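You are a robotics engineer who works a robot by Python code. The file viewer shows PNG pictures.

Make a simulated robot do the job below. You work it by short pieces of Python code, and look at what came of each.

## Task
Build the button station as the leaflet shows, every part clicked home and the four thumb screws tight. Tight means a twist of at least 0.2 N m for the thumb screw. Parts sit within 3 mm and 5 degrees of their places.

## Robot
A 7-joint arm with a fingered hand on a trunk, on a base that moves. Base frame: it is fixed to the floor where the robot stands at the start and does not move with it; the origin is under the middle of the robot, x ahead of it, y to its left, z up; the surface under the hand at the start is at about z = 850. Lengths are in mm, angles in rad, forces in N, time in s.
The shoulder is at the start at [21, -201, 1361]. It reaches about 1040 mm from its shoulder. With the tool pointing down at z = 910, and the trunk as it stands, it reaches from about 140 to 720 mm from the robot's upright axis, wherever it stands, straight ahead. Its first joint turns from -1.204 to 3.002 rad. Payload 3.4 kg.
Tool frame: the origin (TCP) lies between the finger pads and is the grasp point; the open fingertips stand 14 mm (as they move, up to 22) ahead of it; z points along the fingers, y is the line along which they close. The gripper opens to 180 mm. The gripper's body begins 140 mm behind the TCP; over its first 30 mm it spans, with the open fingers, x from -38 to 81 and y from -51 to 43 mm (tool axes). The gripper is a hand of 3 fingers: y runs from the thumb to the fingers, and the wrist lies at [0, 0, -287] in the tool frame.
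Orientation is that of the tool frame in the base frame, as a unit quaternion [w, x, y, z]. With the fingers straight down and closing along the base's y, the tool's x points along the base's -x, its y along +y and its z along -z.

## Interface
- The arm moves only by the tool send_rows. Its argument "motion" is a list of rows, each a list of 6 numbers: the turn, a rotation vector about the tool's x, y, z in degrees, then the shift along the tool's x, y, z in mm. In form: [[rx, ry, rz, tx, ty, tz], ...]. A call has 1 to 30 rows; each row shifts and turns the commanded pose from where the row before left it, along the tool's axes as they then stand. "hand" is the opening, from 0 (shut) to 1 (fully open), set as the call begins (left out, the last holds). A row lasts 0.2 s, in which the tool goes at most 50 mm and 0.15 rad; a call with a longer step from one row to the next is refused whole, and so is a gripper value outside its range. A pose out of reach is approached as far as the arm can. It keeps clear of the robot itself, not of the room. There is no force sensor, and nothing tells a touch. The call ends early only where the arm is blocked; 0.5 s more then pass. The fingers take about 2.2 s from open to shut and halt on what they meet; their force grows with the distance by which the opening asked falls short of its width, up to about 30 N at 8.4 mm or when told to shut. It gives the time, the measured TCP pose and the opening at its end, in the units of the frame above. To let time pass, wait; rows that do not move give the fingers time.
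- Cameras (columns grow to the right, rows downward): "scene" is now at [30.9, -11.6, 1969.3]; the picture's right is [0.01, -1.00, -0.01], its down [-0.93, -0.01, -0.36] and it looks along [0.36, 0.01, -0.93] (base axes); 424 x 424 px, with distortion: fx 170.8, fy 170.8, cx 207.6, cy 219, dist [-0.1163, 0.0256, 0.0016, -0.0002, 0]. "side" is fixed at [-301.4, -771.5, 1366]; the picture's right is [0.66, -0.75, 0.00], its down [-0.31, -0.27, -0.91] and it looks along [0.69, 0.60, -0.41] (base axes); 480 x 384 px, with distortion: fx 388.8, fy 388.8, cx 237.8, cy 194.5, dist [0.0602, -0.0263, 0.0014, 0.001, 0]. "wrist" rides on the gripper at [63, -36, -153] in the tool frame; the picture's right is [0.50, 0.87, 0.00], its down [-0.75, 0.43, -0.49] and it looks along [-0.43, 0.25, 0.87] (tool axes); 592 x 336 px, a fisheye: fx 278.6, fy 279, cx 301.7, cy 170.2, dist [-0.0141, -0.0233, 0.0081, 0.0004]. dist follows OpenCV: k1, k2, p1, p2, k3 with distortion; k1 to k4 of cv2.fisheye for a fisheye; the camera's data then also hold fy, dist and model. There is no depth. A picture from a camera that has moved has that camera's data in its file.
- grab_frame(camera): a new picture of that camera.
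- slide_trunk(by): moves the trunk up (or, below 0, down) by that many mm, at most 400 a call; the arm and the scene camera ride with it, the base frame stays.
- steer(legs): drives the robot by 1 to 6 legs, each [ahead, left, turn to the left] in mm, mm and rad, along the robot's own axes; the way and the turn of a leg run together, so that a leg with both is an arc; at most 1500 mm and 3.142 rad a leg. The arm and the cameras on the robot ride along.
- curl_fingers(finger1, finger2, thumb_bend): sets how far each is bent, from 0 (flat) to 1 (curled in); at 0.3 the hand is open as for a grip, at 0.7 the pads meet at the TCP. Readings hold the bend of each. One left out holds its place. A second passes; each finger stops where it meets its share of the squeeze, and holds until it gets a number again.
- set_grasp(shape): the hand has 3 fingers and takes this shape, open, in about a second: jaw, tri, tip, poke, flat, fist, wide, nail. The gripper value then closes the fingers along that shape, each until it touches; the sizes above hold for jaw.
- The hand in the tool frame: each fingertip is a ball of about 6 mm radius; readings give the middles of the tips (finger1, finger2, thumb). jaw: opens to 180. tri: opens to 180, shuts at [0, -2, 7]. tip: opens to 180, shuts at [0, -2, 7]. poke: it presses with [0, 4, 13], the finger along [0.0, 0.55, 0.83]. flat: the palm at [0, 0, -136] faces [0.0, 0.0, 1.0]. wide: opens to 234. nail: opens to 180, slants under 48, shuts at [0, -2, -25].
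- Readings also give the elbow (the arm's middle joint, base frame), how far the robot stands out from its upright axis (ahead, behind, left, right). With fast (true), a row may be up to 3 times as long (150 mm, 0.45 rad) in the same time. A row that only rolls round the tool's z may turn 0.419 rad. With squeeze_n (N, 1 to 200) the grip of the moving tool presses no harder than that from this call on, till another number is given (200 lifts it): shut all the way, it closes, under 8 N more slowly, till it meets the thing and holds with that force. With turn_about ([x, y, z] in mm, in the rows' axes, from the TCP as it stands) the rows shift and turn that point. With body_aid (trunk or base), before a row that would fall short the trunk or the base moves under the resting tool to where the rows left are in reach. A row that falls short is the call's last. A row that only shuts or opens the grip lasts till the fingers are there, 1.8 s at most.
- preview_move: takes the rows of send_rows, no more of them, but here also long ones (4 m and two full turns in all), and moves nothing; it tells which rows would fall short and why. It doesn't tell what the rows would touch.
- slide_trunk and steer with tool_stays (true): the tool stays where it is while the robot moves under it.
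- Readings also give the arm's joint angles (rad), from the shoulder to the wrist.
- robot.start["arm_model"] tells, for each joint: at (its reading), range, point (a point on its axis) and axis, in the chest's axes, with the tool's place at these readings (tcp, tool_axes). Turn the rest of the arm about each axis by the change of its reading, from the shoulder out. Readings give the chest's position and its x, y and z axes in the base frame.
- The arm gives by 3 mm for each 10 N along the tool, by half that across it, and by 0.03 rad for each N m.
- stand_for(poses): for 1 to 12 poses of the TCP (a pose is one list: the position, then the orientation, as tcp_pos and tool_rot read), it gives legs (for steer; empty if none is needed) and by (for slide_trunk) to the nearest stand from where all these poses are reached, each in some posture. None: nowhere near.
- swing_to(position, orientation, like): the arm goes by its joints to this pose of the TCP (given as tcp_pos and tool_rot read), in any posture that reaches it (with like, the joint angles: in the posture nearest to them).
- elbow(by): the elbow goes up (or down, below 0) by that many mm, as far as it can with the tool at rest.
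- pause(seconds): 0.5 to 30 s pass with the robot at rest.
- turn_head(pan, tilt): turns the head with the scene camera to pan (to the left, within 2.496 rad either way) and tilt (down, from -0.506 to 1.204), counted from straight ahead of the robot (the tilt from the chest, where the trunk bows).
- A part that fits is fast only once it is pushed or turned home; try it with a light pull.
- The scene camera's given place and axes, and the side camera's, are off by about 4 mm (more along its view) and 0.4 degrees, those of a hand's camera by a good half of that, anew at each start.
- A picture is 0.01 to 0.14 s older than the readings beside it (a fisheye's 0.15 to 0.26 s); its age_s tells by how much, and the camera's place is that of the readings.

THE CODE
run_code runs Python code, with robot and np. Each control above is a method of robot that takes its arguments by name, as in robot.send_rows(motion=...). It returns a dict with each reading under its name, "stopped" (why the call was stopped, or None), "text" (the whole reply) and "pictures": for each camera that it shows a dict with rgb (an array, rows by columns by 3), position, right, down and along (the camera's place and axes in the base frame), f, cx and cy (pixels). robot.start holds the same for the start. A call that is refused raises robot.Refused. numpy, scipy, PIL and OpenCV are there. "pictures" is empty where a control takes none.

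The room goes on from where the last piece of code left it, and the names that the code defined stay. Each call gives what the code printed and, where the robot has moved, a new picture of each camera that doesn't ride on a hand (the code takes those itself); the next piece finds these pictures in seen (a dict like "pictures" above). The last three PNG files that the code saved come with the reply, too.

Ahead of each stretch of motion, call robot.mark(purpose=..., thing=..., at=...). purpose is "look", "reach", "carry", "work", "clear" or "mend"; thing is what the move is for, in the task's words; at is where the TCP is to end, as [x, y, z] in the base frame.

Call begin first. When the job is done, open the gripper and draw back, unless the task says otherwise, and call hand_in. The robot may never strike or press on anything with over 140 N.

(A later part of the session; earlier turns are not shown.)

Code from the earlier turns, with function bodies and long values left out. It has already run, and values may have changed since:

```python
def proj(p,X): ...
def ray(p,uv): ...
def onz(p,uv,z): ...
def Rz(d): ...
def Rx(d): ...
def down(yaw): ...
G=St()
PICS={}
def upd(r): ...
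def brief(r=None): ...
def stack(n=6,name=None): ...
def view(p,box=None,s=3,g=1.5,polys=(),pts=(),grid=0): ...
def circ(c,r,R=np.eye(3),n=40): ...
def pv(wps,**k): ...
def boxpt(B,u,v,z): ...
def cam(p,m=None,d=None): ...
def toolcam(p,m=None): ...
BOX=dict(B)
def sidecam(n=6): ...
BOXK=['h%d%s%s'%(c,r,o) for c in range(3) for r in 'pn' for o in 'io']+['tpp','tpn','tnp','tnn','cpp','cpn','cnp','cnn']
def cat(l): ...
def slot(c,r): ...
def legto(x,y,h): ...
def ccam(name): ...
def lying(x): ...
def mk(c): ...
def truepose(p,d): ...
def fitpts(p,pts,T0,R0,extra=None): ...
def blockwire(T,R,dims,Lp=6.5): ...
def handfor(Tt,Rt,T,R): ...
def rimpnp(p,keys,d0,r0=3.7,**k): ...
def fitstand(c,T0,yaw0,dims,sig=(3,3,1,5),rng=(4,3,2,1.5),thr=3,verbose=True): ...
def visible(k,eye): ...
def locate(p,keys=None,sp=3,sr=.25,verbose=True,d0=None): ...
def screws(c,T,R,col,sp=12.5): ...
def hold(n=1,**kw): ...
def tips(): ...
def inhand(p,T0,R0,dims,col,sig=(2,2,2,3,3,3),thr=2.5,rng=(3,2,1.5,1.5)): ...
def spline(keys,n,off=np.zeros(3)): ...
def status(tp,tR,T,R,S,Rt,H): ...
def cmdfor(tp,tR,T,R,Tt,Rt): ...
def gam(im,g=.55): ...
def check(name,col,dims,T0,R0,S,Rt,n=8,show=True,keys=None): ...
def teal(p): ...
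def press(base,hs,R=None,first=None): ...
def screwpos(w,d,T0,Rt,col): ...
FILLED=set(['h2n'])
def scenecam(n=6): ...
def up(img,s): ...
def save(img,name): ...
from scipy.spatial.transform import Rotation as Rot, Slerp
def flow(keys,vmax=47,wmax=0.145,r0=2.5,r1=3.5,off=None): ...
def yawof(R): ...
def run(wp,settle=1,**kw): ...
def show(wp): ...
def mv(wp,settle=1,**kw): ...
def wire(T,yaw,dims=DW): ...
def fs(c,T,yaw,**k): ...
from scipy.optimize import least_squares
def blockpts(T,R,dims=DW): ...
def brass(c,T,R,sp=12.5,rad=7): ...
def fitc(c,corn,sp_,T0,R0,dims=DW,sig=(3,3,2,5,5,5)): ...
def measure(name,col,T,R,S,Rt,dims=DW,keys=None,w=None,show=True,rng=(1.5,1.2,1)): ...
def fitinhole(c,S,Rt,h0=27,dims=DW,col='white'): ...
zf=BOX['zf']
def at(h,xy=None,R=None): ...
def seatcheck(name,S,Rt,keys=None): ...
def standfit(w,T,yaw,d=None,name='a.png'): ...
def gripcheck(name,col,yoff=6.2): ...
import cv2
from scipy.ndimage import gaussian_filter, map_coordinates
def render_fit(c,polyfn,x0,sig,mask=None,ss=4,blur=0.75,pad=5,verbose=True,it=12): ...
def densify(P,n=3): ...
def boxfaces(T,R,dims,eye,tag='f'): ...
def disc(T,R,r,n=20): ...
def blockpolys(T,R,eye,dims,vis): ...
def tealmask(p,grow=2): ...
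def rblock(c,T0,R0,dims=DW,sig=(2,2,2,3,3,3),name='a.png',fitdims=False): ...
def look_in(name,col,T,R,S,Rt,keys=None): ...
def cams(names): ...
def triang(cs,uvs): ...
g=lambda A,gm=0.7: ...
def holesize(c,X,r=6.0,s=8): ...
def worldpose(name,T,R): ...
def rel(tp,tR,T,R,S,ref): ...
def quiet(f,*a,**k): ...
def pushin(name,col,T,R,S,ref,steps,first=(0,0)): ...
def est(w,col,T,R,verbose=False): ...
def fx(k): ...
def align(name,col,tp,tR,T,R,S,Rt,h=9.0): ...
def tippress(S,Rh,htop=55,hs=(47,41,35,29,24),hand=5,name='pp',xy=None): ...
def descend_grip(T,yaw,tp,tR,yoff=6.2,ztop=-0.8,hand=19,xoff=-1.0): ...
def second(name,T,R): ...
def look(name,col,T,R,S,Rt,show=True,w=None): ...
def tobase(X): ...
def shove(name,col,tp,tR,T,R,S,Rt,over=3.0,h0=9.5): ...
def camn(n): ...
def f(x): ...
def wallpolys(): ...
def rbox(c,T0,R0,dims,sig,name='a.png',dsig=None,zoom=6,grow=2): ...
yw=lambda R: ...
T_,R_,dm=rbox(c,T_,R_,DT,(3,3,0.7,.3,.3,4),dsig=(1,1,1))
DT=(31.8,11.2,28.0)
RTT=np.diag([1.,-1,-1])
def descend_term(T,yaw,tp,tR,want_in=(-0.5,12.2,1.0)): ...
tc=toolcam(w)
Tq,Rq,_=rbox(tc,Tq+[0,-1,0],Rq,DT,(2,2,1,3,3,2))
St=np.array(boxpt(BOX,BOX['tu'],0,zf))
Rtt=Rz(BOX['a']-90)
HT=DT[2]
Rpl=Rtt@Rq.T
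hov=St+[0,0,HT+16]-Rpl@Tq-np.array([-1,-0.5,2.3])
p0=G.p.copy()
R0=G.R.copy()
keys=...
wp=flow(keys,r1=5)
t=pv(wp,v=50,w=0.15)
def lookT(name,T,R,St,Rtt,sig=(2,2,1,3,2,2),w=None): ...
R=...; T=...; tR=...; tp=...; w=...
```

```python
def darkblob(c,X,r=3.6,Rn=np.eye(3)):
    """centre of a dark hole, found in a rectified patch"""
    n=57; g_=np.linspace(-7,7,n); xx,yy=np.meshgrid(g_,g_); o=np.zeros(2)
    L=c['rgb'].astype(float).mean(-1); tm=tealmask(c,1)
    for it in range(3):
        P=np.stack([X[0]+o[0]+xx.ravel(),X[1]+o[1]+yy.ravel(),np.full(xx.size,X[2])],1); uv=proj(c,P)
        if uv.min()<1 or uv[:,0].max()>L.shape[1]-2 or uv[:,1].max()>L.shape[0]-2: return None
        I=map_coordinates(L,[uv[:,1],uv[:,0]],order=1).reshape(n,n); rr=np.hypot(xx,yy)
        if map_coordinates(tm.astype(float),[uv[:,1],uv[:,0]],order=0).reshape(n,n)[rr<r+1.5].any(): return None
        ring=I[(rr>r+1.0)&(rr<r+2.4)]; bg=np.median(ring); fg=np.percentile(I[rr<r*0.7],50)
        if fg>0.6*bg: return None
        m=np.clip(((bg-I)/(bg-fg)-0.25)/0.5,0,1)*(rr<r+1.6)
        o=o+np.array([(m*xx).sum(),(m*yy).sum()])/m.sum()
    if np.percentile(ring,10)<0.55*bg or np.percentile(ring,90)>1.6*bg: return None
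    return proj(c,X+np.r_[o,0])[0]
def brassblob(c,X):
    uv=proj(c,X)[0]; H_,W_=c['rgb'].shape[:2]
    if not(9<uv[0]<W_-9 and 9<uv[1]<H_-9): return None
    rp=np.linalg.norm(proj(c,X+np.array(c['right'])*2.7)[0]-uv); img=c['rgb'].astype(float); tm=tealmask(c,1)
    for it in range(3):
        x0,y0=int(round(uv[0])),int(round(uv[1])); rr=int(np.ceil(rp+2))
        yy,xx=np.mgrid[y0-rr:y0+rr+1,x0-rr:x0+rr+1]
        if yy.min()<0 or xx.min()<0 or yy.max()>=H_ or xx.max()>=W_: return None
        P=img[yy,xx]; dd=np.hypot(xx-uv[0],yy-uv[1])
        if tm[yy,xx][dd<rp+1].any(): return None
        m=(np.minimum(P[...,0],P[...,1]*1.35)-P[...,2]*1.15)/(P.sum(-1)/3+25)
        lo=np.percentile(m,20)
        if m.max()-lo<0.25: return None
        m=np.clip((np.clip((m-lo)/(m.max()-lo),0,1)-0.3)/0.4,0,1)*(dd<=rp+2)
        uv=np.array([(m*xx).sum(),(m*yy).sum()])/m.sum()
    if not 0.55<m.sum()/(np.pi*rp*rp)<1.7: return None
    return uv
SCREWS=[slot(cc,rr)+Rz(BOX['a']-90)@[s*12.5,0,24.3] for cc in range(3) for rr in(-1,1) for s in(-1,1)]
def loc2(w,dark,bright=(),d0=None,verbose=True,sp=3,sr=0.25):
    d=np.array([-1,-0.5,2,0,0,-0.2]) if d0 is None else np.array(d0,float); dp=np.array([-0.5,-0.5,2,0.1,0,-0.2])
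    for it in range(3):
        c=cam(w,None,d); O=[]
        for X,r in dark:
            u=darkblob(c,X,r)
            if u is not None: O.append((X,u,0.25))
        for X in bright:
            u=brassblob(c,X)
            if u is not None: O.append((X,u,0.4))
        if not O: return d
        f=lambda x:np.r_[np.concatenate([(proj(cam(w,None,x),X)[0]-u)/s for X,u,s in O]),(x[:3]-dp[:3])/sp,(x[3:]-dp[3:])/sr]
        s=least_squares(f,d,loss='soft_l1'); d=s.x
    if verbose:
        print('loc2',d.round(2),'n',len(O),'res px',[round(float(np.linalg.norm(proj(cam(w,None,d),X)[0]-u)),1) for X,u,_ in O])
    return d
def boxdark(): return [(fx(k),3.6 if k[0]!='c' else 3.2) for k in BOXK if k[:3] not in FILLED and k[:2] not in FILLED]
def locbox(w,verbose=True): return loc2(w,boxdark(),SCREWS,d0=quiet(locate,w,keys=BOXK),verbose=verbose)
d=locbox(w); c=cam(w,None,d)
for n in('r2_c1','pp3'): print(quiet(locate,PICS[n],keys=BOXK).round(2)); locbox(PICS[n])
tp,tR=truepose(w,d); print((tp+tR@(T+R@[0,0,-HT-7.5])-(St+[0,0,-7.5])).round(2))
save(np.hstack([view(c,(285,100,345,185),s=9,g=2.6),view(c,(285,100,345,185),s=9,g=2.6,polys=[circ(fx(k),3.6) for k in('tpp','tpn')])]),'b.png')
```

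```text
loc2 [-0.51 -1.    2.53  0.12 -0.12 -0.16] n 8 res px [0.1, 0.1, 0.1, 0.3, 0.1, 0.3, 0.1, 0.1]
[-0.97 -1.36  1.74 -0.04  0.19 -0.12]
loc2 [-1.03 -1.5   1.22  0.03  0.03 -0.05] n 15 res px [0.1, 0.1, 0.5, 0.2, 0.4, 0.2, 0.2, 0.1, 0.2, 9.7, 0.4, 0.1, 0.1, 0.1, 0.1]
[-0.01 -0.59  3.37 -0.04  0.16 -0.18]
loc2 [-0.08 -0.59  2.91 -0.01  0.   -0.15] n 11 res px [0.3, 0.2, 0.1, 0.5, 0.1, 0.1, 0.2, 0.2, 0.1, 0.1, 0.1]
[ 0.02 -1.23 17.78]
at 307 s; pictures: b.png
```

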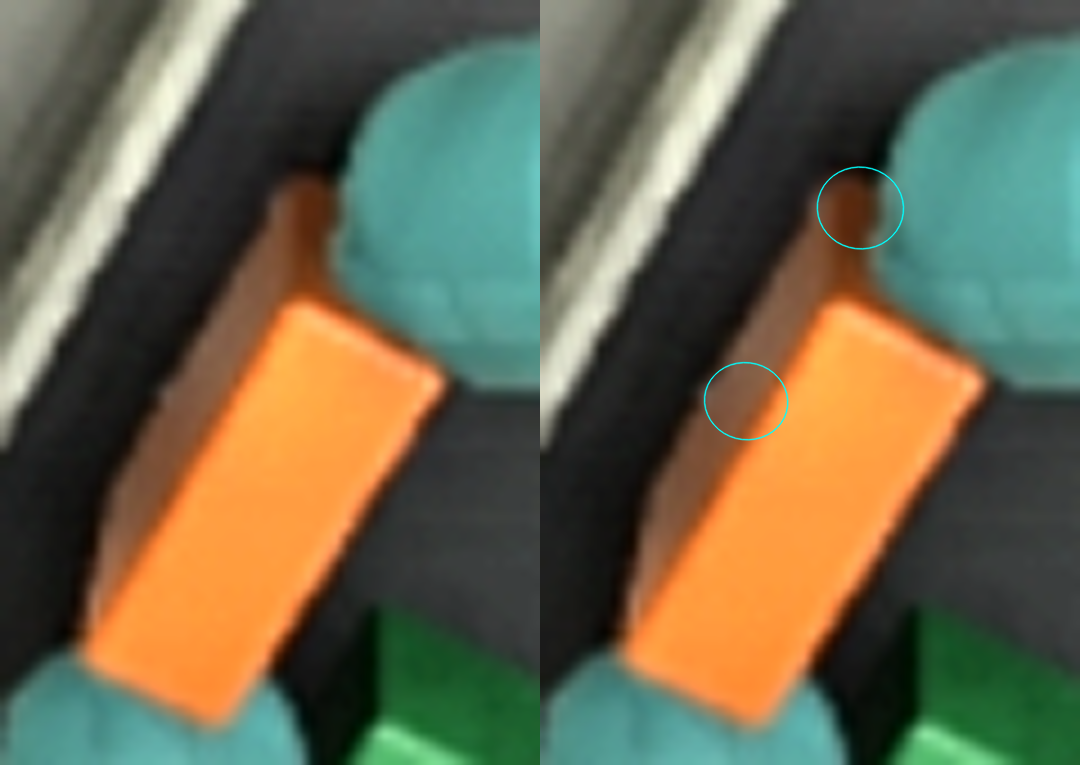

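```python
def lookT(name,T,R,St,Rtt,zs=0.15,w=None):
    if w is None: w=stack(10,name)
    d=locbox(w,False); tp,tR=truepose(w,d); tc=toolcam(w)
    T,R,dm=quiet(rbox,tc,T,R,DT,(2,2,zs,3,1.0,2),name=None,dsig=(0.6,0.6,0.1)); T,R,dm=quiet(rbox,tc,T,R,DT,(1,1,zs,2,0.5,1),dsig=(0.6,0.6,0.1))
    Tw=tp+tR@T; Rw=tR@R; pin=Tw+Rw@[0,0,-HT-7.5]-(St+[0,0,-7.5]); tilt=Rot.from_matrix(Rw@Rtt.T).as_rotvec(degrees=True)
    print(name,'pins',pin.round(2),'tilt',tilt.round(1),'pic-cmd',(tp-G.p).round(1),'tcp h',round(tp[2]-zf,1),'in hand',T.round(1),Rot.from_matrix(RTT.T@R).as_rotvec(degrees=True).round(1),dm.round(1))
    return tp,tR,T,R,pin,tilt
tp,tR,T,R,pin,tilt=lookT('o1_c1',np.array([-1.5,8.6,1.2]),R,St,Rtt,w=PICS['o1_c1'])
cp,cR=cmdfor(tp,tR,T,R,St+[0,0,HT+9.5],Rtt)
quiet(mv,[(cp+[0,0,4],cR),(cp+[0,0,1.5],cR),(cp,cR)],settle=2)
tp,tR,T,R,pin,tilt=lookT('o1_c2',T,R,St,Rtt)
```

```text
o1_c1 pins [-0.46 -0.31 15.49] tilt [ 1.  -1.8  0.1] pic-cmd [-1.4 -1.5  2.3] tcp h 45.4 in hand [-1.3  8.6  1.1] [-3.4 -0.1  2.4] [31.8 11.5 28. ]
o1_c2 pins [0.31 0.28 8.44] tilt [-0.2 -0.2 -0.3] pic-cmd [-1.3 -1.   1.3] tcp h 38.1 in hand [-1.2  8.6  1.1] [-3.6 -0.6  2. ] [31.7 11.6 28. ]
at 308 s; pictures: scene, side, a.png
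```

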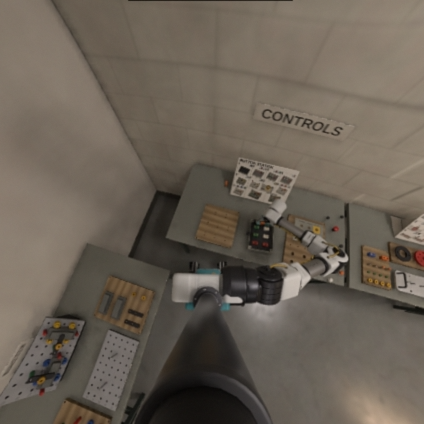

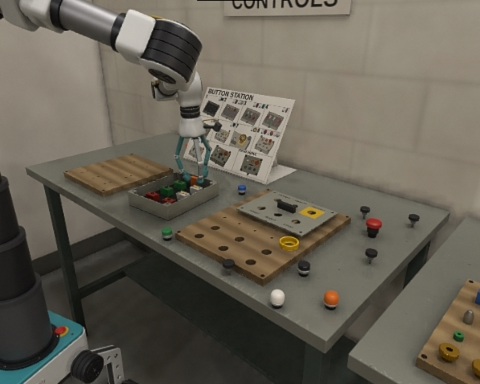

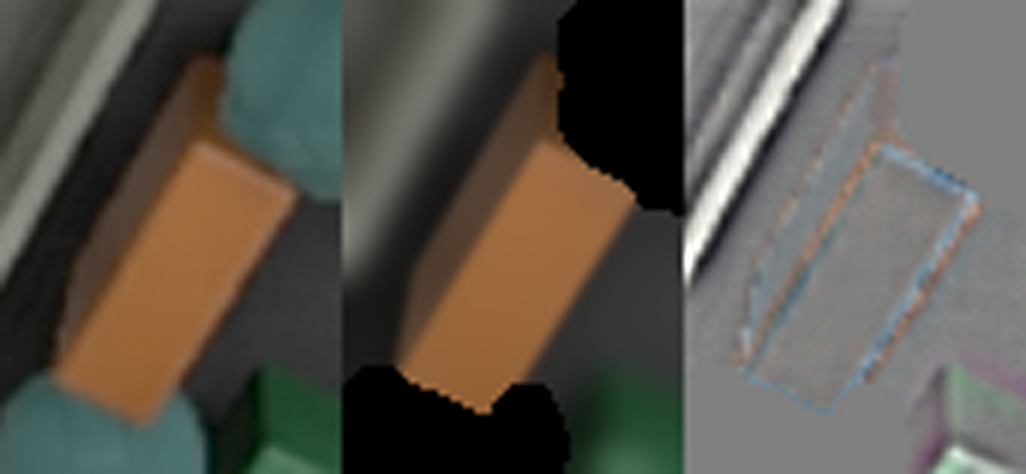

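```python
robot.mark(purpose='work',thing='orange terminal',at=list(map(float,G.p-[0,0,9])))
q=G.p+[-0.2,-0.2,0]
quiet(mv,[(q-[0,0,1.5],G.R),(q-[0,0,3.5],G.R),(q-[0,0,6],G.R)],settle=2)
tp,tR,T,R,pin,tilt=lookT('o1_c3',T,R,St,Rtt,zs=1.0); tips()
```

```text
o1_c3 pins [0.38 0.55 5.63] tilt [-0.   1.1 -0.3] pic-cmd [-0.4 -1.1  4.1] tcp h 34.9 in hand [-1.6  8.4  0.7] [-5.  -0.3  2. ] [31.9 11.5 28. ]
t 309.2 w 27.6 tips [[20.4, 8.2, 7.9], [-20.4, 10.6, 7.7], [0.0, -28.1, 7.4]]
at 309 s; pictures: scene, side, a.png
```

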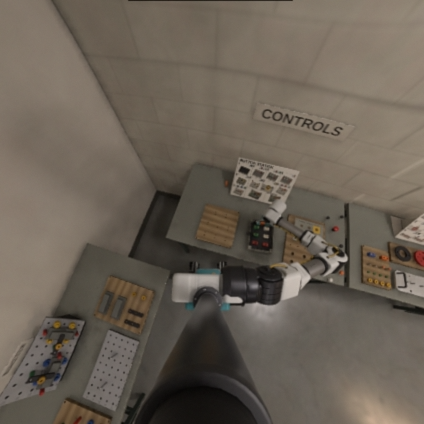

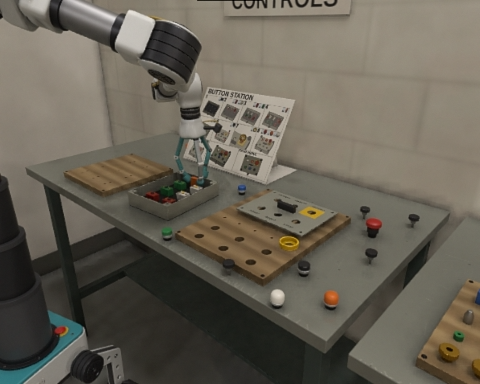

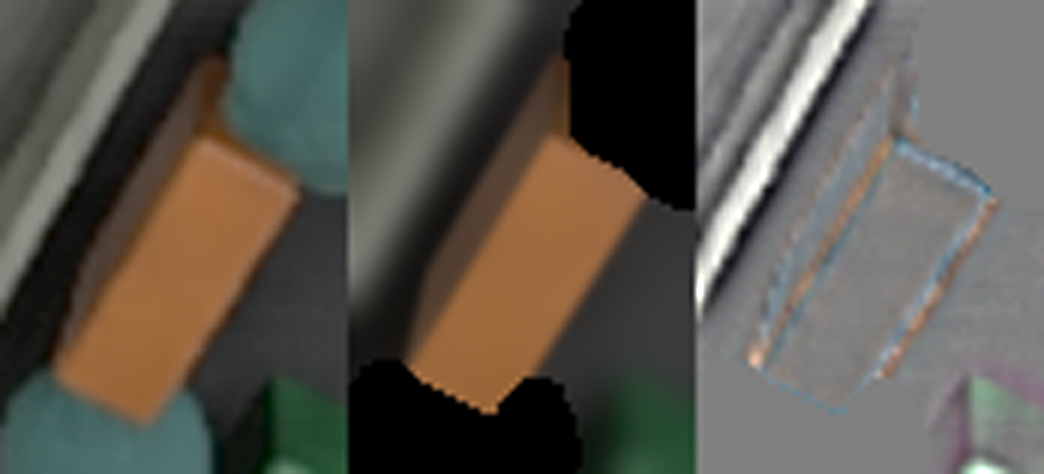

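```python
q=G.p+[-0.4,0,0]
quiet(mv,[(q-[0,0,3],G.R),(q-[0,0,6],G.R),(q-[0,0,9],G.R)],settle=2)
tp,tR,T,R,pin,tilt=lookT('o1_c4',T+[0,0,-1],R,St,Rtt,zs=1.5); tips()
```

```text
o1_c4 pins [-0.16  1.39 -0.33] tilt [ 0.5  0.9 -0.1] pic-cmd [-0.3 -1.1  6.5] tcp h 28.3 in hand [-2.1  8.6  0.1] [-4.7  0.2  2.2] [32.1 11.5 28. ]
t 310.3 w 27.5 tips [[20.2, 9.3, 7.6], [-20.1, 10.4, 7.0], [0.0, -28.1, 7.4]]
at 310 s; pictures: scene, side, a.png
```

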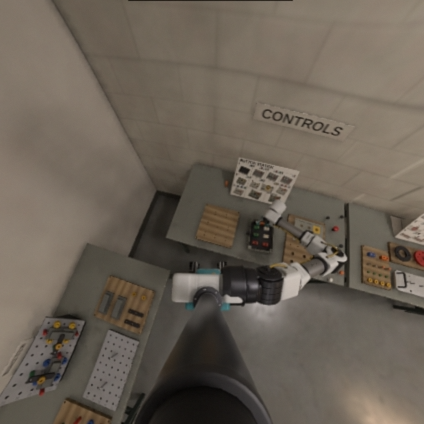

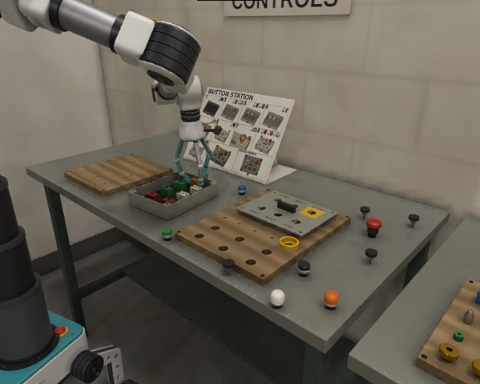

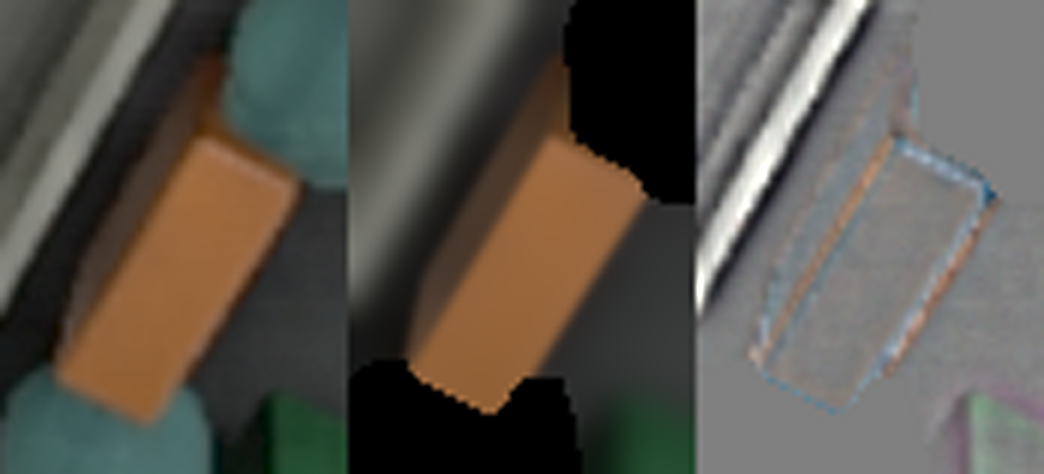

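```python
def termh(name,St,Rtt,w=None):
    """height of a terminal known to be in its holes"""
    if w is None: w=PICS[name]
    c=cam(w,None,locbox(w,False))
    T_,R_,dm=quiet(rbox,c,St+[0,0,HT+0.5],Rtt,DT,(0.15,0.15,3,1.0,0.3,0.3),dsig=(0.5,0.5,0.1),name='b.png'); print(name,'top above floor',round(T_[2]-zf,1),(T_-St).round(1),Rot.from_matrix(Rtt.T@R_).as_rotvec(degrees=True).round(1),dm.round(1))
termh('o1_c4',St,Rtt)
q=G.p.copy()
quiet(mv,[(q-[0,0,2],G.R),(q-[0,0,4],G.R)],settle=2)
tp,tR,T,R,pin,tilt=lookT('o1_c5',T+[0,0,-1],R,St,Rtt,zs=1.5); tips(); termh('o1_c5',St,Rtt)
up_=(tp-G.p)[2]+1.5
quiet(mv,[(G.p+[0,0,up_/2],G.R),(G.p+[0,0,up_],G.R)],settle=2)
tp,tR,T,R,pin,tilt=lookT('o1_c6',T+[0,0,1],R,St,Rtt,zs=1.5); tips(); termh('o1_c6',St,Rtt)
```

```text
o1_c4 top above floor 28.2 [ 0.5  0.3 28.2] [-0.4  0.1  0. ] [31.3 11.5 28. ]
o1_c5 pins [-0.9   2.29 -2.74] tilt [1.  0.3 0.2] pic-cmd [-0.1 -0.8  7.3] tcp h 25.1 in hand [-2.6  9.9 -0.9] [-4.1  0.6  2.5] [32.  11.6 28. ]
t 311.2 w 27.6 tips [[20.2, 9.3, 7.6], [-20.1, 10.4, 7.0], [0.0, -28.1, 7.4]]
o1_c5 top above floor 28.9 [ 0.2  0.2 28.9] [-0.2  0.   0. ] [31.5 11.4 28. ]
o1_c6 pins [-0.48  1.8  -1.  ] tilt [ 1.2 -0.2 -0.1] pic-cmd [-0.5 -1.  -0.2] tcp h 26.4 in hand [-2.2  9.4 -1.2] [-3.5  0.8  2.1] [31.7 11.6 28. ]
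t 312.1 w 27.6 tips [[20.2, 9.3, 7.6], [-20.4, 11.2, 7.9], [0.0, -28.1, 7.4]]
o1_c6 top above floor 29.7 [ 0.1  0.  29.7] [ 0.1  0.1 -0. ] [31.7 11.3 28. ]
at 312 s; pictures: scene, side, a.png, b.png
```

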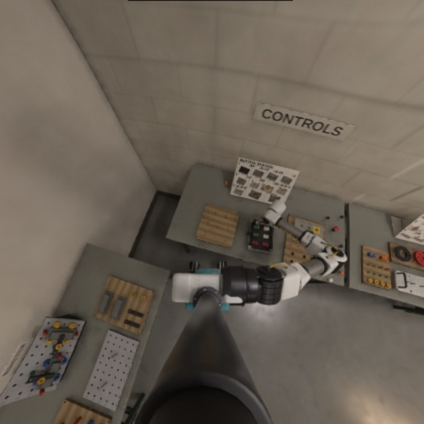

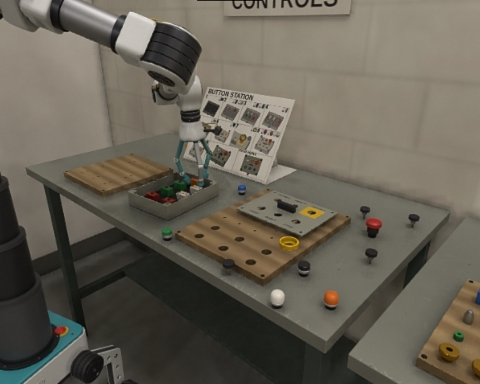

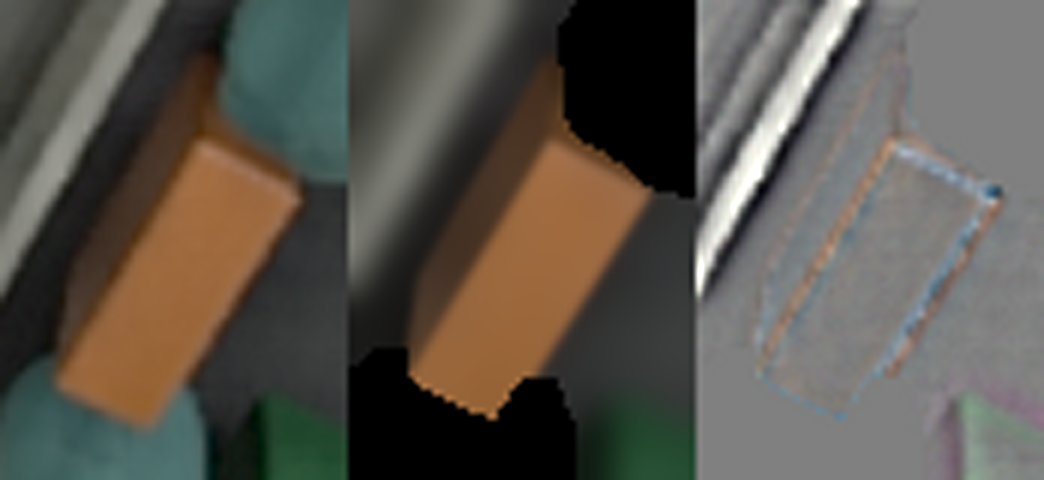

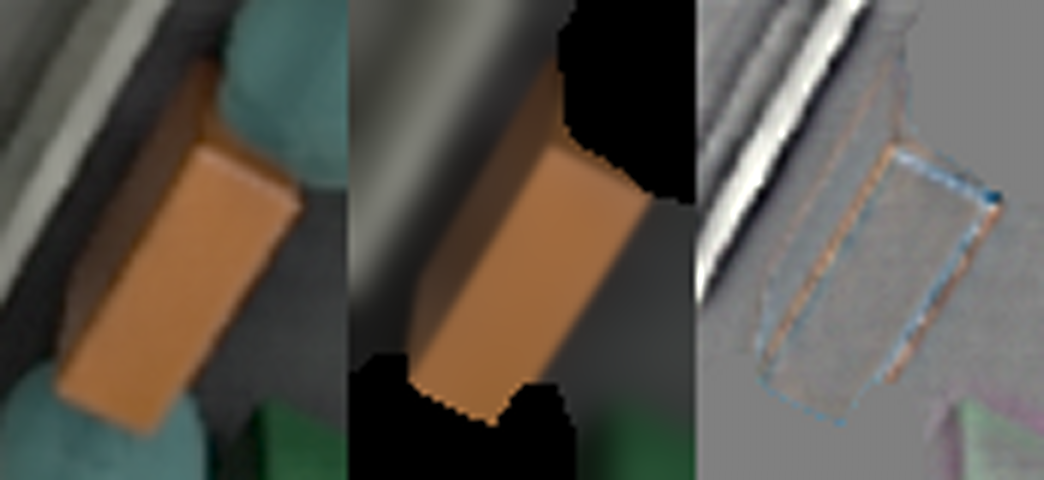

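```python
upd(robot.curl_fingers(finger1=0.6,finger2=0.6))
w=stack(12,'o1_rel'); c=cam(w,None,locbox(w))
def rect(c,C,R,ext=(24,14),s=14):
    a=np.arange(-ext[0],ext[0],1/s); b=np.arange(-ext[1],ext[1],1/s); aa,bb=np.meshgrid(a,b)
    P=C+aa.reshape(-1,1)*R[:,0]+bb.reshape(-1,1)*R[:,1]; uv=proj(c,P)
    return np.stack([map_coordinates(c['rgb'][...,j].astype(float),[uv[:,1],uv[:,0]],order=3).reshape(aa.shape) for j in range(3)],-1),a,b
def termtop(c,St,Rtt,name='a.png'):
    I,a,b=rect(c,St+[0,0,28],Rtt); L=I[...,0]
    pa=L[np.abs(b)<3].mean(0); pb=L[:,np.abs(a)<10].mean(1)
    def edge(x,p,lo,hi,sg):
        g=np.gradient(gaussian_filter(p,4))*sg; m=(x>lo)&(x<hi); return x[m][np.argmax(g[m])]
    e=[edge(a,pa,-19,-13,1),edge(a,pa,13,19,-1),edge(b,pb,-8.5,-3,1),edge(b,pb,3,8.5,-1)]
    v=Rtt.T@(St+[0,0,28]-c['position']); k=v[:2]/-v[2]
    cen=np.array([e[0]+e[1],e[2]+e[3]])/2; print('edges',np.round(e,2),'centre',cen.round(2),'per mm of height',k.round(2),'-> dh',(cen/k).round(1))
    J=(255*(np.clip(I,0,255)/255)**0.6).astype(np.uint8).copy(); s=14
    cv2.rectangle(J,(int((24-16)*s),int((14-5.7)*s)),(int((24+16)*s),int((14+5.7)*s)),(0,255,255),1); save(J,name)
termtop(c,St,Rtt)
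for n in('o1_c3','o1_c4','o1_c5','o1_c6'): termtop(cam(PICS[n],None,locbox(PICS[n],False)),St,Rtt,name='x.png')
termtop(c,St,Rtt)
```

```text
loc2 [-0.06 -2.67  2.07  0.14 -0.24 -0.21] n 9 res px [0.2, 0.2, 0.1, 1.9, 0.3, 0.2, 0.3, 0.1, 0.1]
edges [-16.71  15.14  -6.79   4.79] centre [-0.79 -1.  ] per mm of height [-0.43 -0.21] -> dh [1.8 4.9]
edges [-19.    13.57  -6.14   5.86] centre [-2.71 -0.14] per mm of height [-0.41 -0.2 ] -> dh [6.6 0.7]
edges [-16.5   15.14  -5.36   6.21] centre [-0.68  0.43] per mm of height [-0.43 -0.21] -> dh [ 1.6 -2. ]
edges [-16.5   15.14  -5.86   5.71] centre [-0.68 -0.07] per mm of height [-0.44 -0.22] -> dh [1.6 0.3]
edges [-16.57  15.14  -6.14   5.43] centre [-0.71 -0.36] per mm of height [-0.43 -0.21] -> dh [1.7 1.7]
edges [-16.71  15.14  -6.79   4.79] centre [-0.79 -1.  ] per mm of height [-0.43 -0.21] -> dh [1.8 4.9]
at 313 s; pictures: scene, side, x.png, a.png
```

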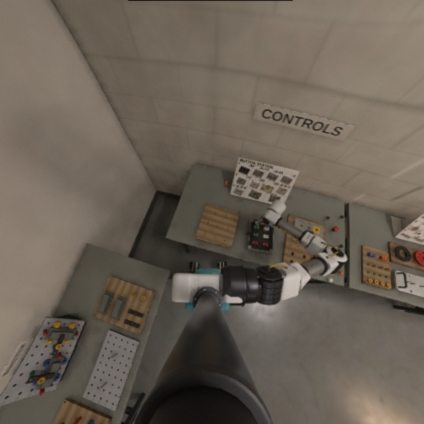

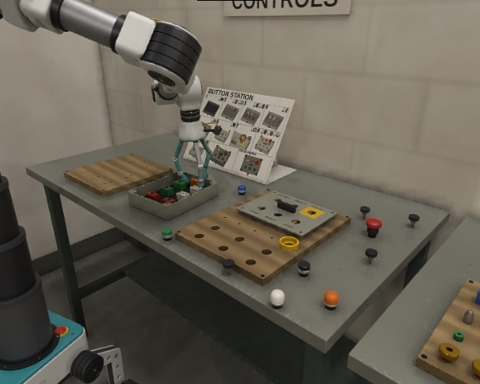

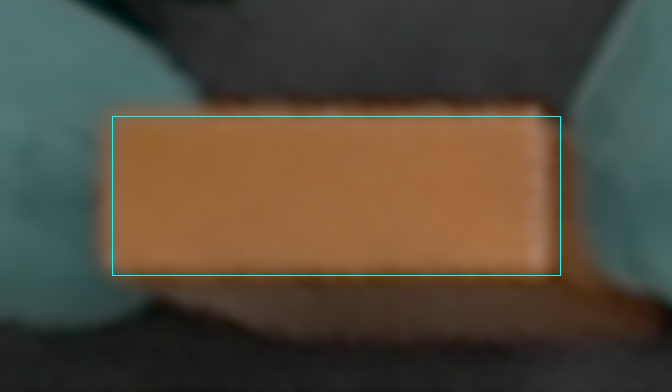

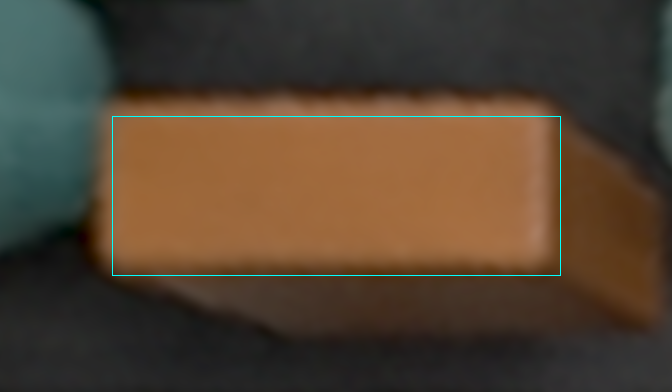

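```python
def termpress(St,Rtt,name,force_h=27.5):
    off=np.array([-0.6,-1.0,0])
    R=G.R.copy()
    def cmd(h,dy=0): 
        p=St+[0,0,28]-R@np.array([-0.5,6.0+dy,12.0])-off; return (p+[0,0,h-40],R)
    quiet(mv,[(G.p+[0,0,7],R),(G.p+[0,0,17],R),cmd(50)],settle=0)
    upd(robot.curl_fingers(finger1=0.676,finger2=0.676)); tips()
    quiet(mv,[cmd(44),cmd(39),cmd(35,-0.3),cmd(31,-0.7),cmd(force_h,-1.1)],settle=2); tips()
    w=stack(10,name); d=locbox(w); tp,tR=truepose(w,d); print('pic-cmd',(tp-G.p).round(1),'tcp h',round(tp[2]-zf,1))
    c=cam(w,None,d); save(view(c,(245,80,385,205),s=5,g=1.6),'b.png'); return c
c=termpress(St,Rtt,'o1_p')
```

```text
t 315.2 w 22.1 tips [[11.7, 6.9, 6.5], [-11.8, 6.9, 7.4], [0.0, -28.1, 7.4]]
t 316.7 w 21.1 tips [[13.0, 5.5, 6.7], [-9.8, 5.2, 7.2], [0.0, -28.1, 7.4]]
loc2 [ 1.11 -3.56  1.1   0.05 -0.05 -0.21] n 9 res px [0.0, 0.1, 0.0, 0.1, 0.0, 0.1, 0.1, 0.4, 0.1]
pic-cmd [-1.   1.  16.4] tcp h 44.2
at 317 s; pictures: scene, side, b.png
```

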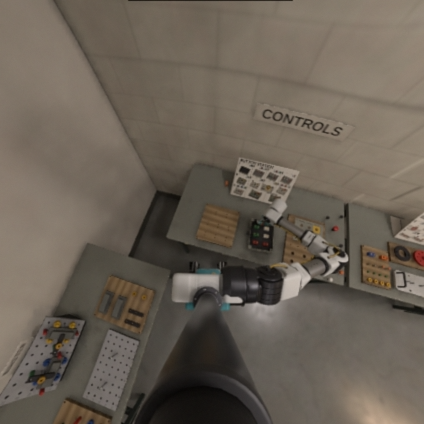

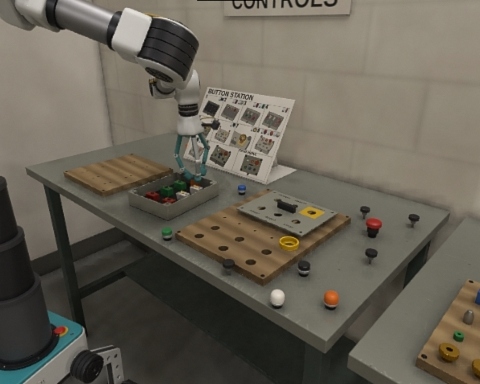

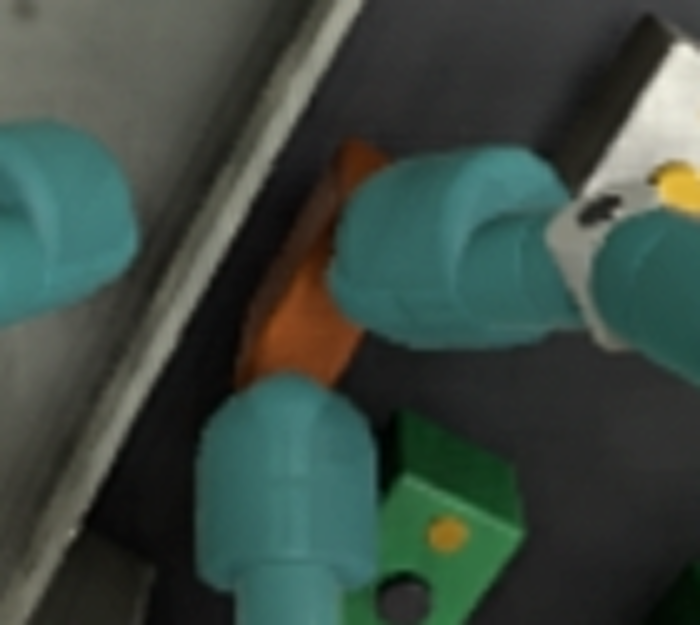

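```python
robot.mark(purpose='clear',thing='orange terminal',at=list(map(float,G.p+[0,0,32])))
quiet(mv,[(G.p+[0,0,12],G.R),(G.p+[0,0,23],G.R)],settle=0)
quiet(mv,[(G.p+[0,0,5],G.R),(G.p+[0,0,9],G.R)],settle=2,hand=45/180)
w=stack(12,'o1_done'); c=cam(w,None,locbox(w)); termtop(c,St,Rtt); FILLED.add('tp')
sc=scenecam(); sd=sidecam()
save(view(sd,(20,170,140,350),s=5,g=2.2,grid=20),'b.png')
for uv in((46,190),(59,190),(87,335),(73,322)): 
    r_=ray(sd,np.array(uv,float)); r_=np.ravel(r_); print(uv,[ (sd['position']+r_*(X-sd['position'][0])/r_[0]).round(0).tolist() for X in(250,280,310)], onz(sd,np.array(uv,float),0).round(0))
```

```text
loc2 [ 0.24 -2.21  0.65  0.17 -0.18 -0.29] n 9 res px [0.1, 0.2, 0.1, 0.1, 0.1, 0.1, 0.1, 0.3, 0.0]
edges [-16.43  15.43  -6.07   5.43] centre [-0.5  -0.32] per mm of height [-0.35 -0.15] -> dh [1.4 2.1]
(46, 190) [[250.0, 674.0, 770.0], [280.0, 753.0, 737.0], [310.0, 832.0, 705.0]] [ 961. 2553.    0.]
(59, 190) [[250.0, 560.0, 802.0], [280.0, 633.0, 772.0], [310.0, 706.0, 741.0]] [1034. 2469.    0.]
(87, 335) [[250.0, 565.0, 126.0], [280.0, 638.0, 58.0], [310.0, 712.0, -10.0]] [306. 701.   0.]
(73, 322) [[250.0, 685.0, 126.0], [280.0, 764.0, 58.0], [310.0, 844.0, -10.0]] [306. 833.   0.]
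at 319 s; pictures: scene, side, a.png, b.png
```

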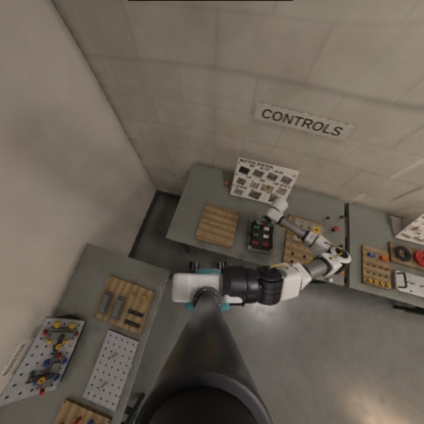

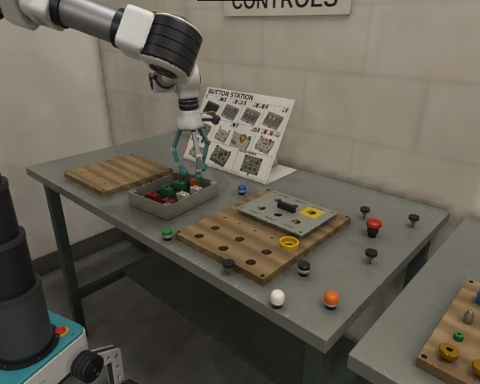

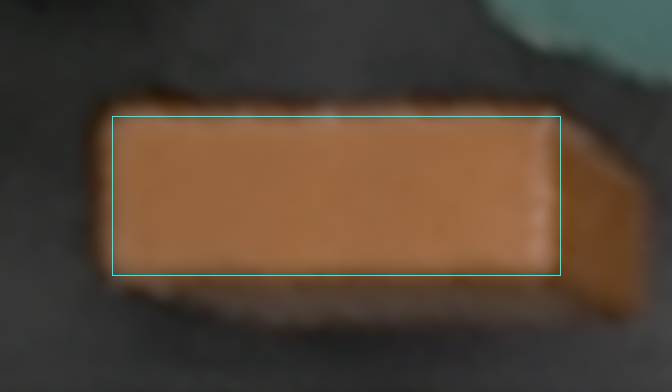

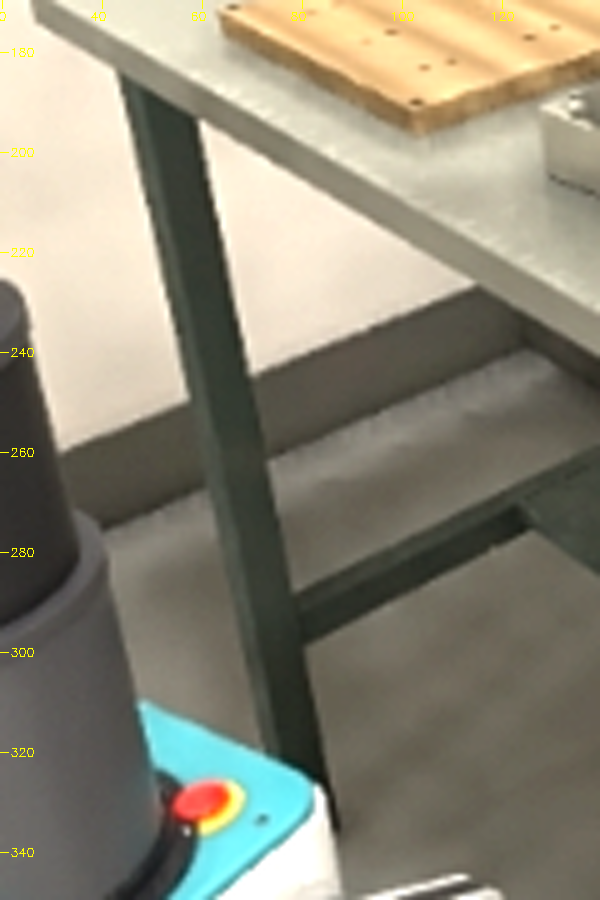

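```python
c=camn('o1_hover')
def onleaf(c,uv):
    r_=np.ravel(ray(c,np.array(uv,float))); n=np.array([263,0,-144.]); t=(np.array([689,0,859.])-c['position'])@n/(r_@n); return c['position']+t*r_
print(onleaf(c,(362.3,168.5)).round(0),onleaf(c,(366.5,250)).round(0),onleaf(c,(367,330)).round(0))
To2=np.array([756.2,428.6,888.]); yo2=11.2
robot.mark(purpose='reach',thing='second orange terminal',at=[754,440,889])
p0=G.p.copy();R0=G.R.copy()
mv(flow([(p0,R0),(p0+[0,25,22],down(70)),(np.array([500,235,952.]),down(-10))],r0=1.5,r1=2),settle=0)
b0=np.array(G.r['robot x, y, heading'])
r=robot.steer(legs=[legto(40,370,0.246)]); upd(r); print(r['stopped'],r['robot x, y, heading'],r['tcp_pos'])
def rode(b0,b1):
    A=Rz(np.degrees(b1[2]-b0[2])); G.p=np.r_[b1[:2],0]+A@(G.p-np.r_[b0[:2],0]); G.R=A@G.R
rode(b0,np.array(r['robot x, y, heading'])); brief()
Rg=down(yo2-180); hv=To2-10.5*Rg[:,1]; hv[2]=916
keys=[(G.p.copy(),G.R.copy()),(np.array([625,385,952.]),down(-95)),(np.array([715,452,945.]),down(-156)),(hv+[0,1,12],Rg),(hv,Rg)]
wp=flow(keys,r0=1.5); print(len(wp)); show(wp[-9:]); pv(wp+[(hv-[0,0,29],Rg)],v=50,w=0.15)
```

```text
[683. 384. 849.] [721. 383. 917.] [752. 383. 973.]
t 322.1 stop None tcp [499.6 236.1 950.1] err [-0.4  1.1 -1.9] rot err deg [ 0.    0.   -0.21] w 44.2 q [ 0.67  0.94 -0.99  2.06  1.04 -1.62 -0.19]
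None [40.2, 370.1, 0.243] [560.2, 225.5, 951.6]
t 323.8 stop None tcp [560.2 225.5 951.6] err [-0.46  2.46 -0.4 ] rot err deg [ 0.01  0.11 -0.04] w 44.2 q [ 0.66  0.94 -0.99  2.06  1.04 -1.62 -0.2 ]
22
[654. 418. 951.] -119.6 0.0
[666. 428. 950.] -127.8 0.0
[678. 438. 949.] -136.1 0.0
[692. 446. 948.] -144.3 0.0
[707. 451. 946.] -152.6 0.0
[727. 450. 942.] -160.6 0.0
[746. 444. 936.] -166.5 0.0
[754. 439. 923.] -168.8 0.0
[754. 439. 916.] -168.8 0.0
23 every row is in reach
fingertips at the last pose, as now bent (base frame): [[781.0, 431.0, 880.0], [732.0, 422.0, 880.0], [748.0, 469.0, 879.0]]
at 324 s; pictures: scene, side
```

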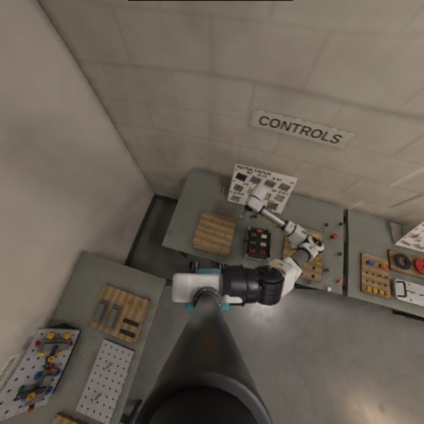

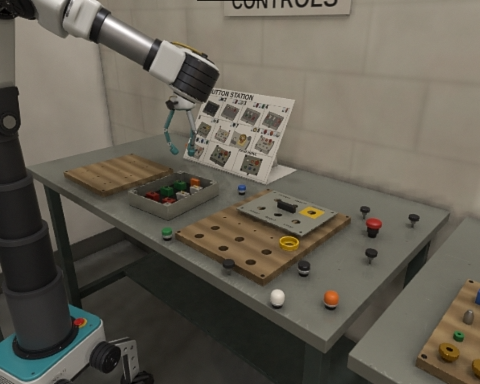

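```python
def handpts(rs=(29,29,29)):
    P=[]
    for ang,r in zip((30,150,270),rs):
        u=np.array([np.cos(np.radians(ang)),np.sin(np.radians(ang)),0]); ch=[(r,7,7),(r+24,-24,10),(62+0.3*r,-75,13),(42,-140,14)]
        for (r0,z0,a0),(r1,z1,a1) in zip(ch[:-1],ch[1:]):
            for t in np.linspace(0,1,6): P.append(np.r_[u*(r0+(r1-r0)*t)+[0,0,z0+(z1-z0)*t],a0+(a1-a0)*t])
    P+= [np.array([0,0,z,48.]) for z in(-150,-180)]+[np.array([63,-36,-165,32.]),np.array([0,0,-287,65.])]
    return np.array(P)
def leafclear(p,R):
    H=handpts(); X=p+H[:,:3]@R.T; e=np.array([144,0,263.]); L=np.linalg.norm(e); e=e/L
    s=np.clip((X-[689,0,859])@e,0,L); Q=np.array([689,0,859.])+s[:,None]*e; Q[:,1]=np.clip(X[:,1],-37,385)
    return (np.linalg.norm(X-Q,axis=1)-H[:,3]).min()
print([round(leafclear(p,R)) for p,R in wp+[(hv-[0,0,27],Rg)]])
if min(leafclear(p,R) for p,R in wp)>12:
    mv(wp,settle=2); tips()
    w=stack(8,'o2_hover'); save(up(w['rgb'],2),'w.png')
    d=np.array([-1,-0.5,2,0.1,0,-0.2]); c=cam(w,None,d); tp,tR=truepose(w,d); print(tp-G.p)
    T_,R_,dm=rbox(c,To2,Rz(yo2),DT,(4,4,0.5,.3,.3,4)); T_,R_,dm=rbox(c,T_,R_,DT,(3,3,0.5,.3,.3,4),dsig=(.5,.5,.1)); print(T_,yw(R_),dm,'in tool',tR.T@(T_-tp))
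```

```text
[113, 108, 104, 100, 96, 93, 90, 88, 86, 84, 79, 72, 66, 61, 59, 55, 51, 48, 39, 26, 17, 15, 9]
t 329.4 stop None tcp [753.2 441.6 916.2] err [-0.96  2.7   0.2 ] rot err deg [ 0.13 -0.1   0.05] w 44.2 q [ 0.97  0.02 -0.73  0.77  0.59 -1.58  2.09]
t 329.4 w 44.2 tips [[25.0, 13.3, 7.4], [-24.7, 13.5, 7.0], [0.1, -29.4, 8.0]]
[-1.19  1.44  1.67]
rfit [-3.59 -2.17 -0.3   0.36 -0.37 -1.29] sd [0.15 0.14 0.4  0.22 0.26 0.42] it 15
rfit [ 0.14  0.04 -0.04  0.34 -0.15 -0.21 -0.52 -0.42  0.02] sd [0.17 0.16 0.42 0.23 0.27 0.38 0.23 0.13 0.1 ] it 15
[752.74 426.47 887.66] 9.68940888504065 [31.28 10.78 28.02] in tool [-2.92 13.63 29.97]
at 329 s; pictures: scene, side, w.png, a.png
```

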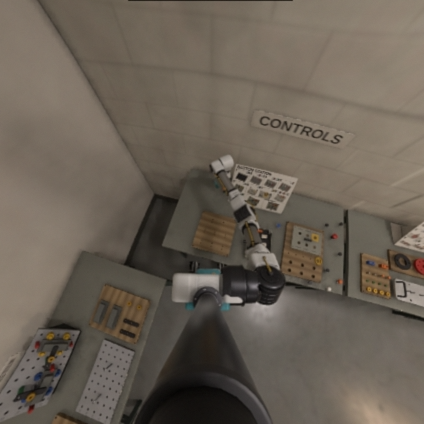

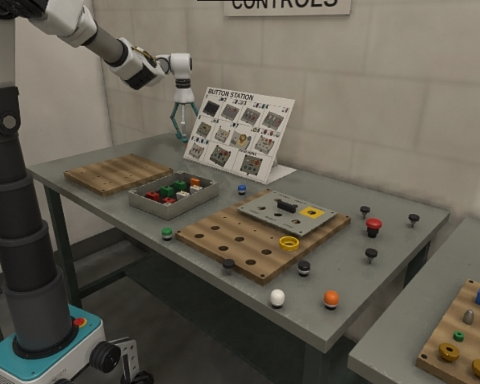

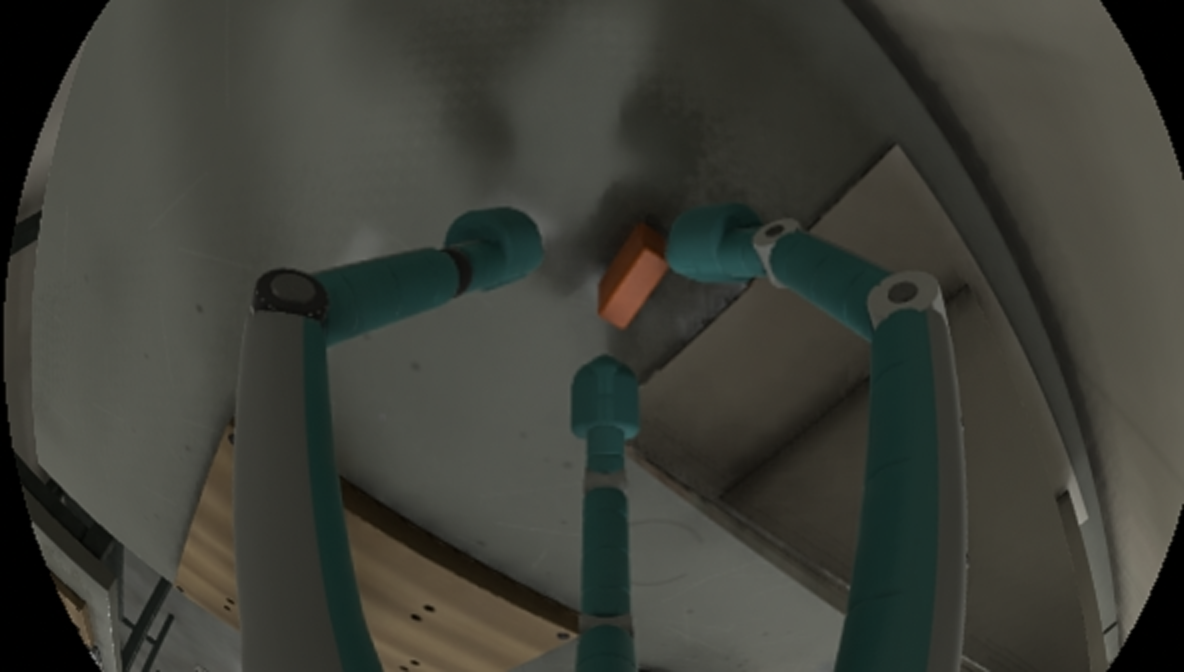

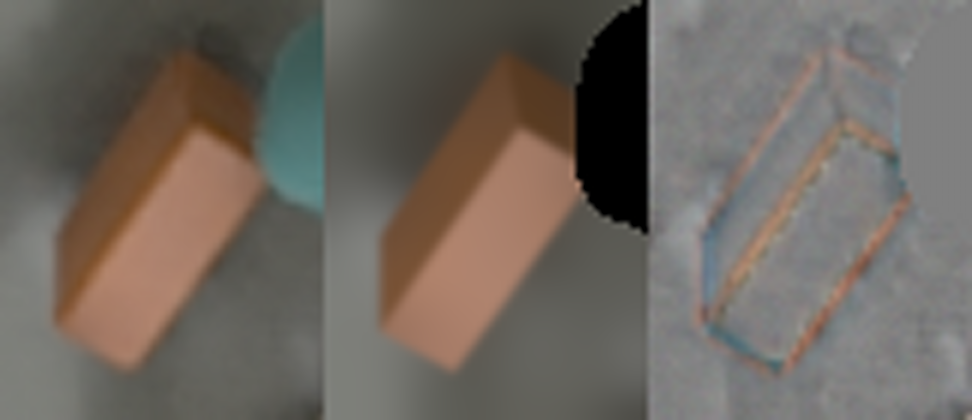

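```python
dy=(yw(R_)-yawof(tR)+90)%180-90
Rn=Rz(dy)@G.R@Rx(-2); tRn=Rz(dy)@tR@Rx(-2)
q=G.p+(T_-tRn@np.array([-1.0,11.8,1.2])-tp); print(q-G.p,leafclear(q,Rn))
mv(flow([(G.p,G.R),(q+[0,0,16],Rn),(q,Rn)],vmax=11,r0=1,r1=1.5),settle=1)
w=stack(8,'o2_pre'); tc=toolcam(w)
Tq,Rq,_=rbox(tc,np.array([-1,11.5,1.2]),Rx(2)@RTT,DT,(2,2,0.7,.5,.5,2)); print(Tq,Rot.from_matrix(RTT.T@Rq).as_rotvec(degrees=True)); tips()
if abs(Tq[0]+1)<2 and abs(Tq[1]-11.3)<1.8:
    upd(robot.curl_fingers(finger1=0.642,finger2=0.642)); tips()
    w=stack(8,'o2_grip'); tc=toolcam(w)
    Tq,Rq,_=rbox(tc,Tq+[0,-2.5,0],Rq@Rx(-4),DT,(2,2,0.3,3,1,2)); Tq,Rq,_=rbox(tc,Tq,Rq,DT,(2,2,0.3,3,1,2),dsig=(.5,.5,.1)); print(Tq,Rot.from_matrix(RTT.T@Rq).as_rotvec(degrees=True))
```

```text
[ -1.23  -2.04 -29.19] 9.497223503142571
t 330.5 stop None tcp [752.7 438.7 886.9] err [-0.23  1.84  0.09] rot err deg [ 0.28 -0.04  0.01] w 44.2 q [ 0.98 -0.02 -0.76  0.64  0.57 -1.5   2.09]
rfit [ 1.39 -0.8   2.22  0.4  -0.99  0.16] sd [0.15 0.13 0.41 0.28 0.35 0.32] it 15
[ 0.39 10.7   3.42] [ 2.4  -0.99  0.14]
t 330.5 w 44.2 tips [[25.0, 13.3, 7.4], [-24.7, 13.5, 7.0], [0.1, -29.4, 8.0]]
t 331.5 w 28.3 tips [[19.8, 8.9, 7.9], [-20.0, 9.2, 7.8], [0.1, -29.4, 8.0]]
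rfit [-2.6  -1.63 -0.04 -3.08  0.42  0.36] sd [0.13 0.08 0.26 0.37 0.7  0.31] it 15
rfit [ 0.03 -0.   -0.05 -0.03  0.09 -0.05 -0.03  0.    0.  ] sd [0.17 0.09 0.27 0.36 0.75 0.35 0.34 0.1  0.1 ] it 7
[-2.19  6.57  3.33] [-4.72 -0.48  0.38]
at 332 s; pictures: scene, side, a.png
```

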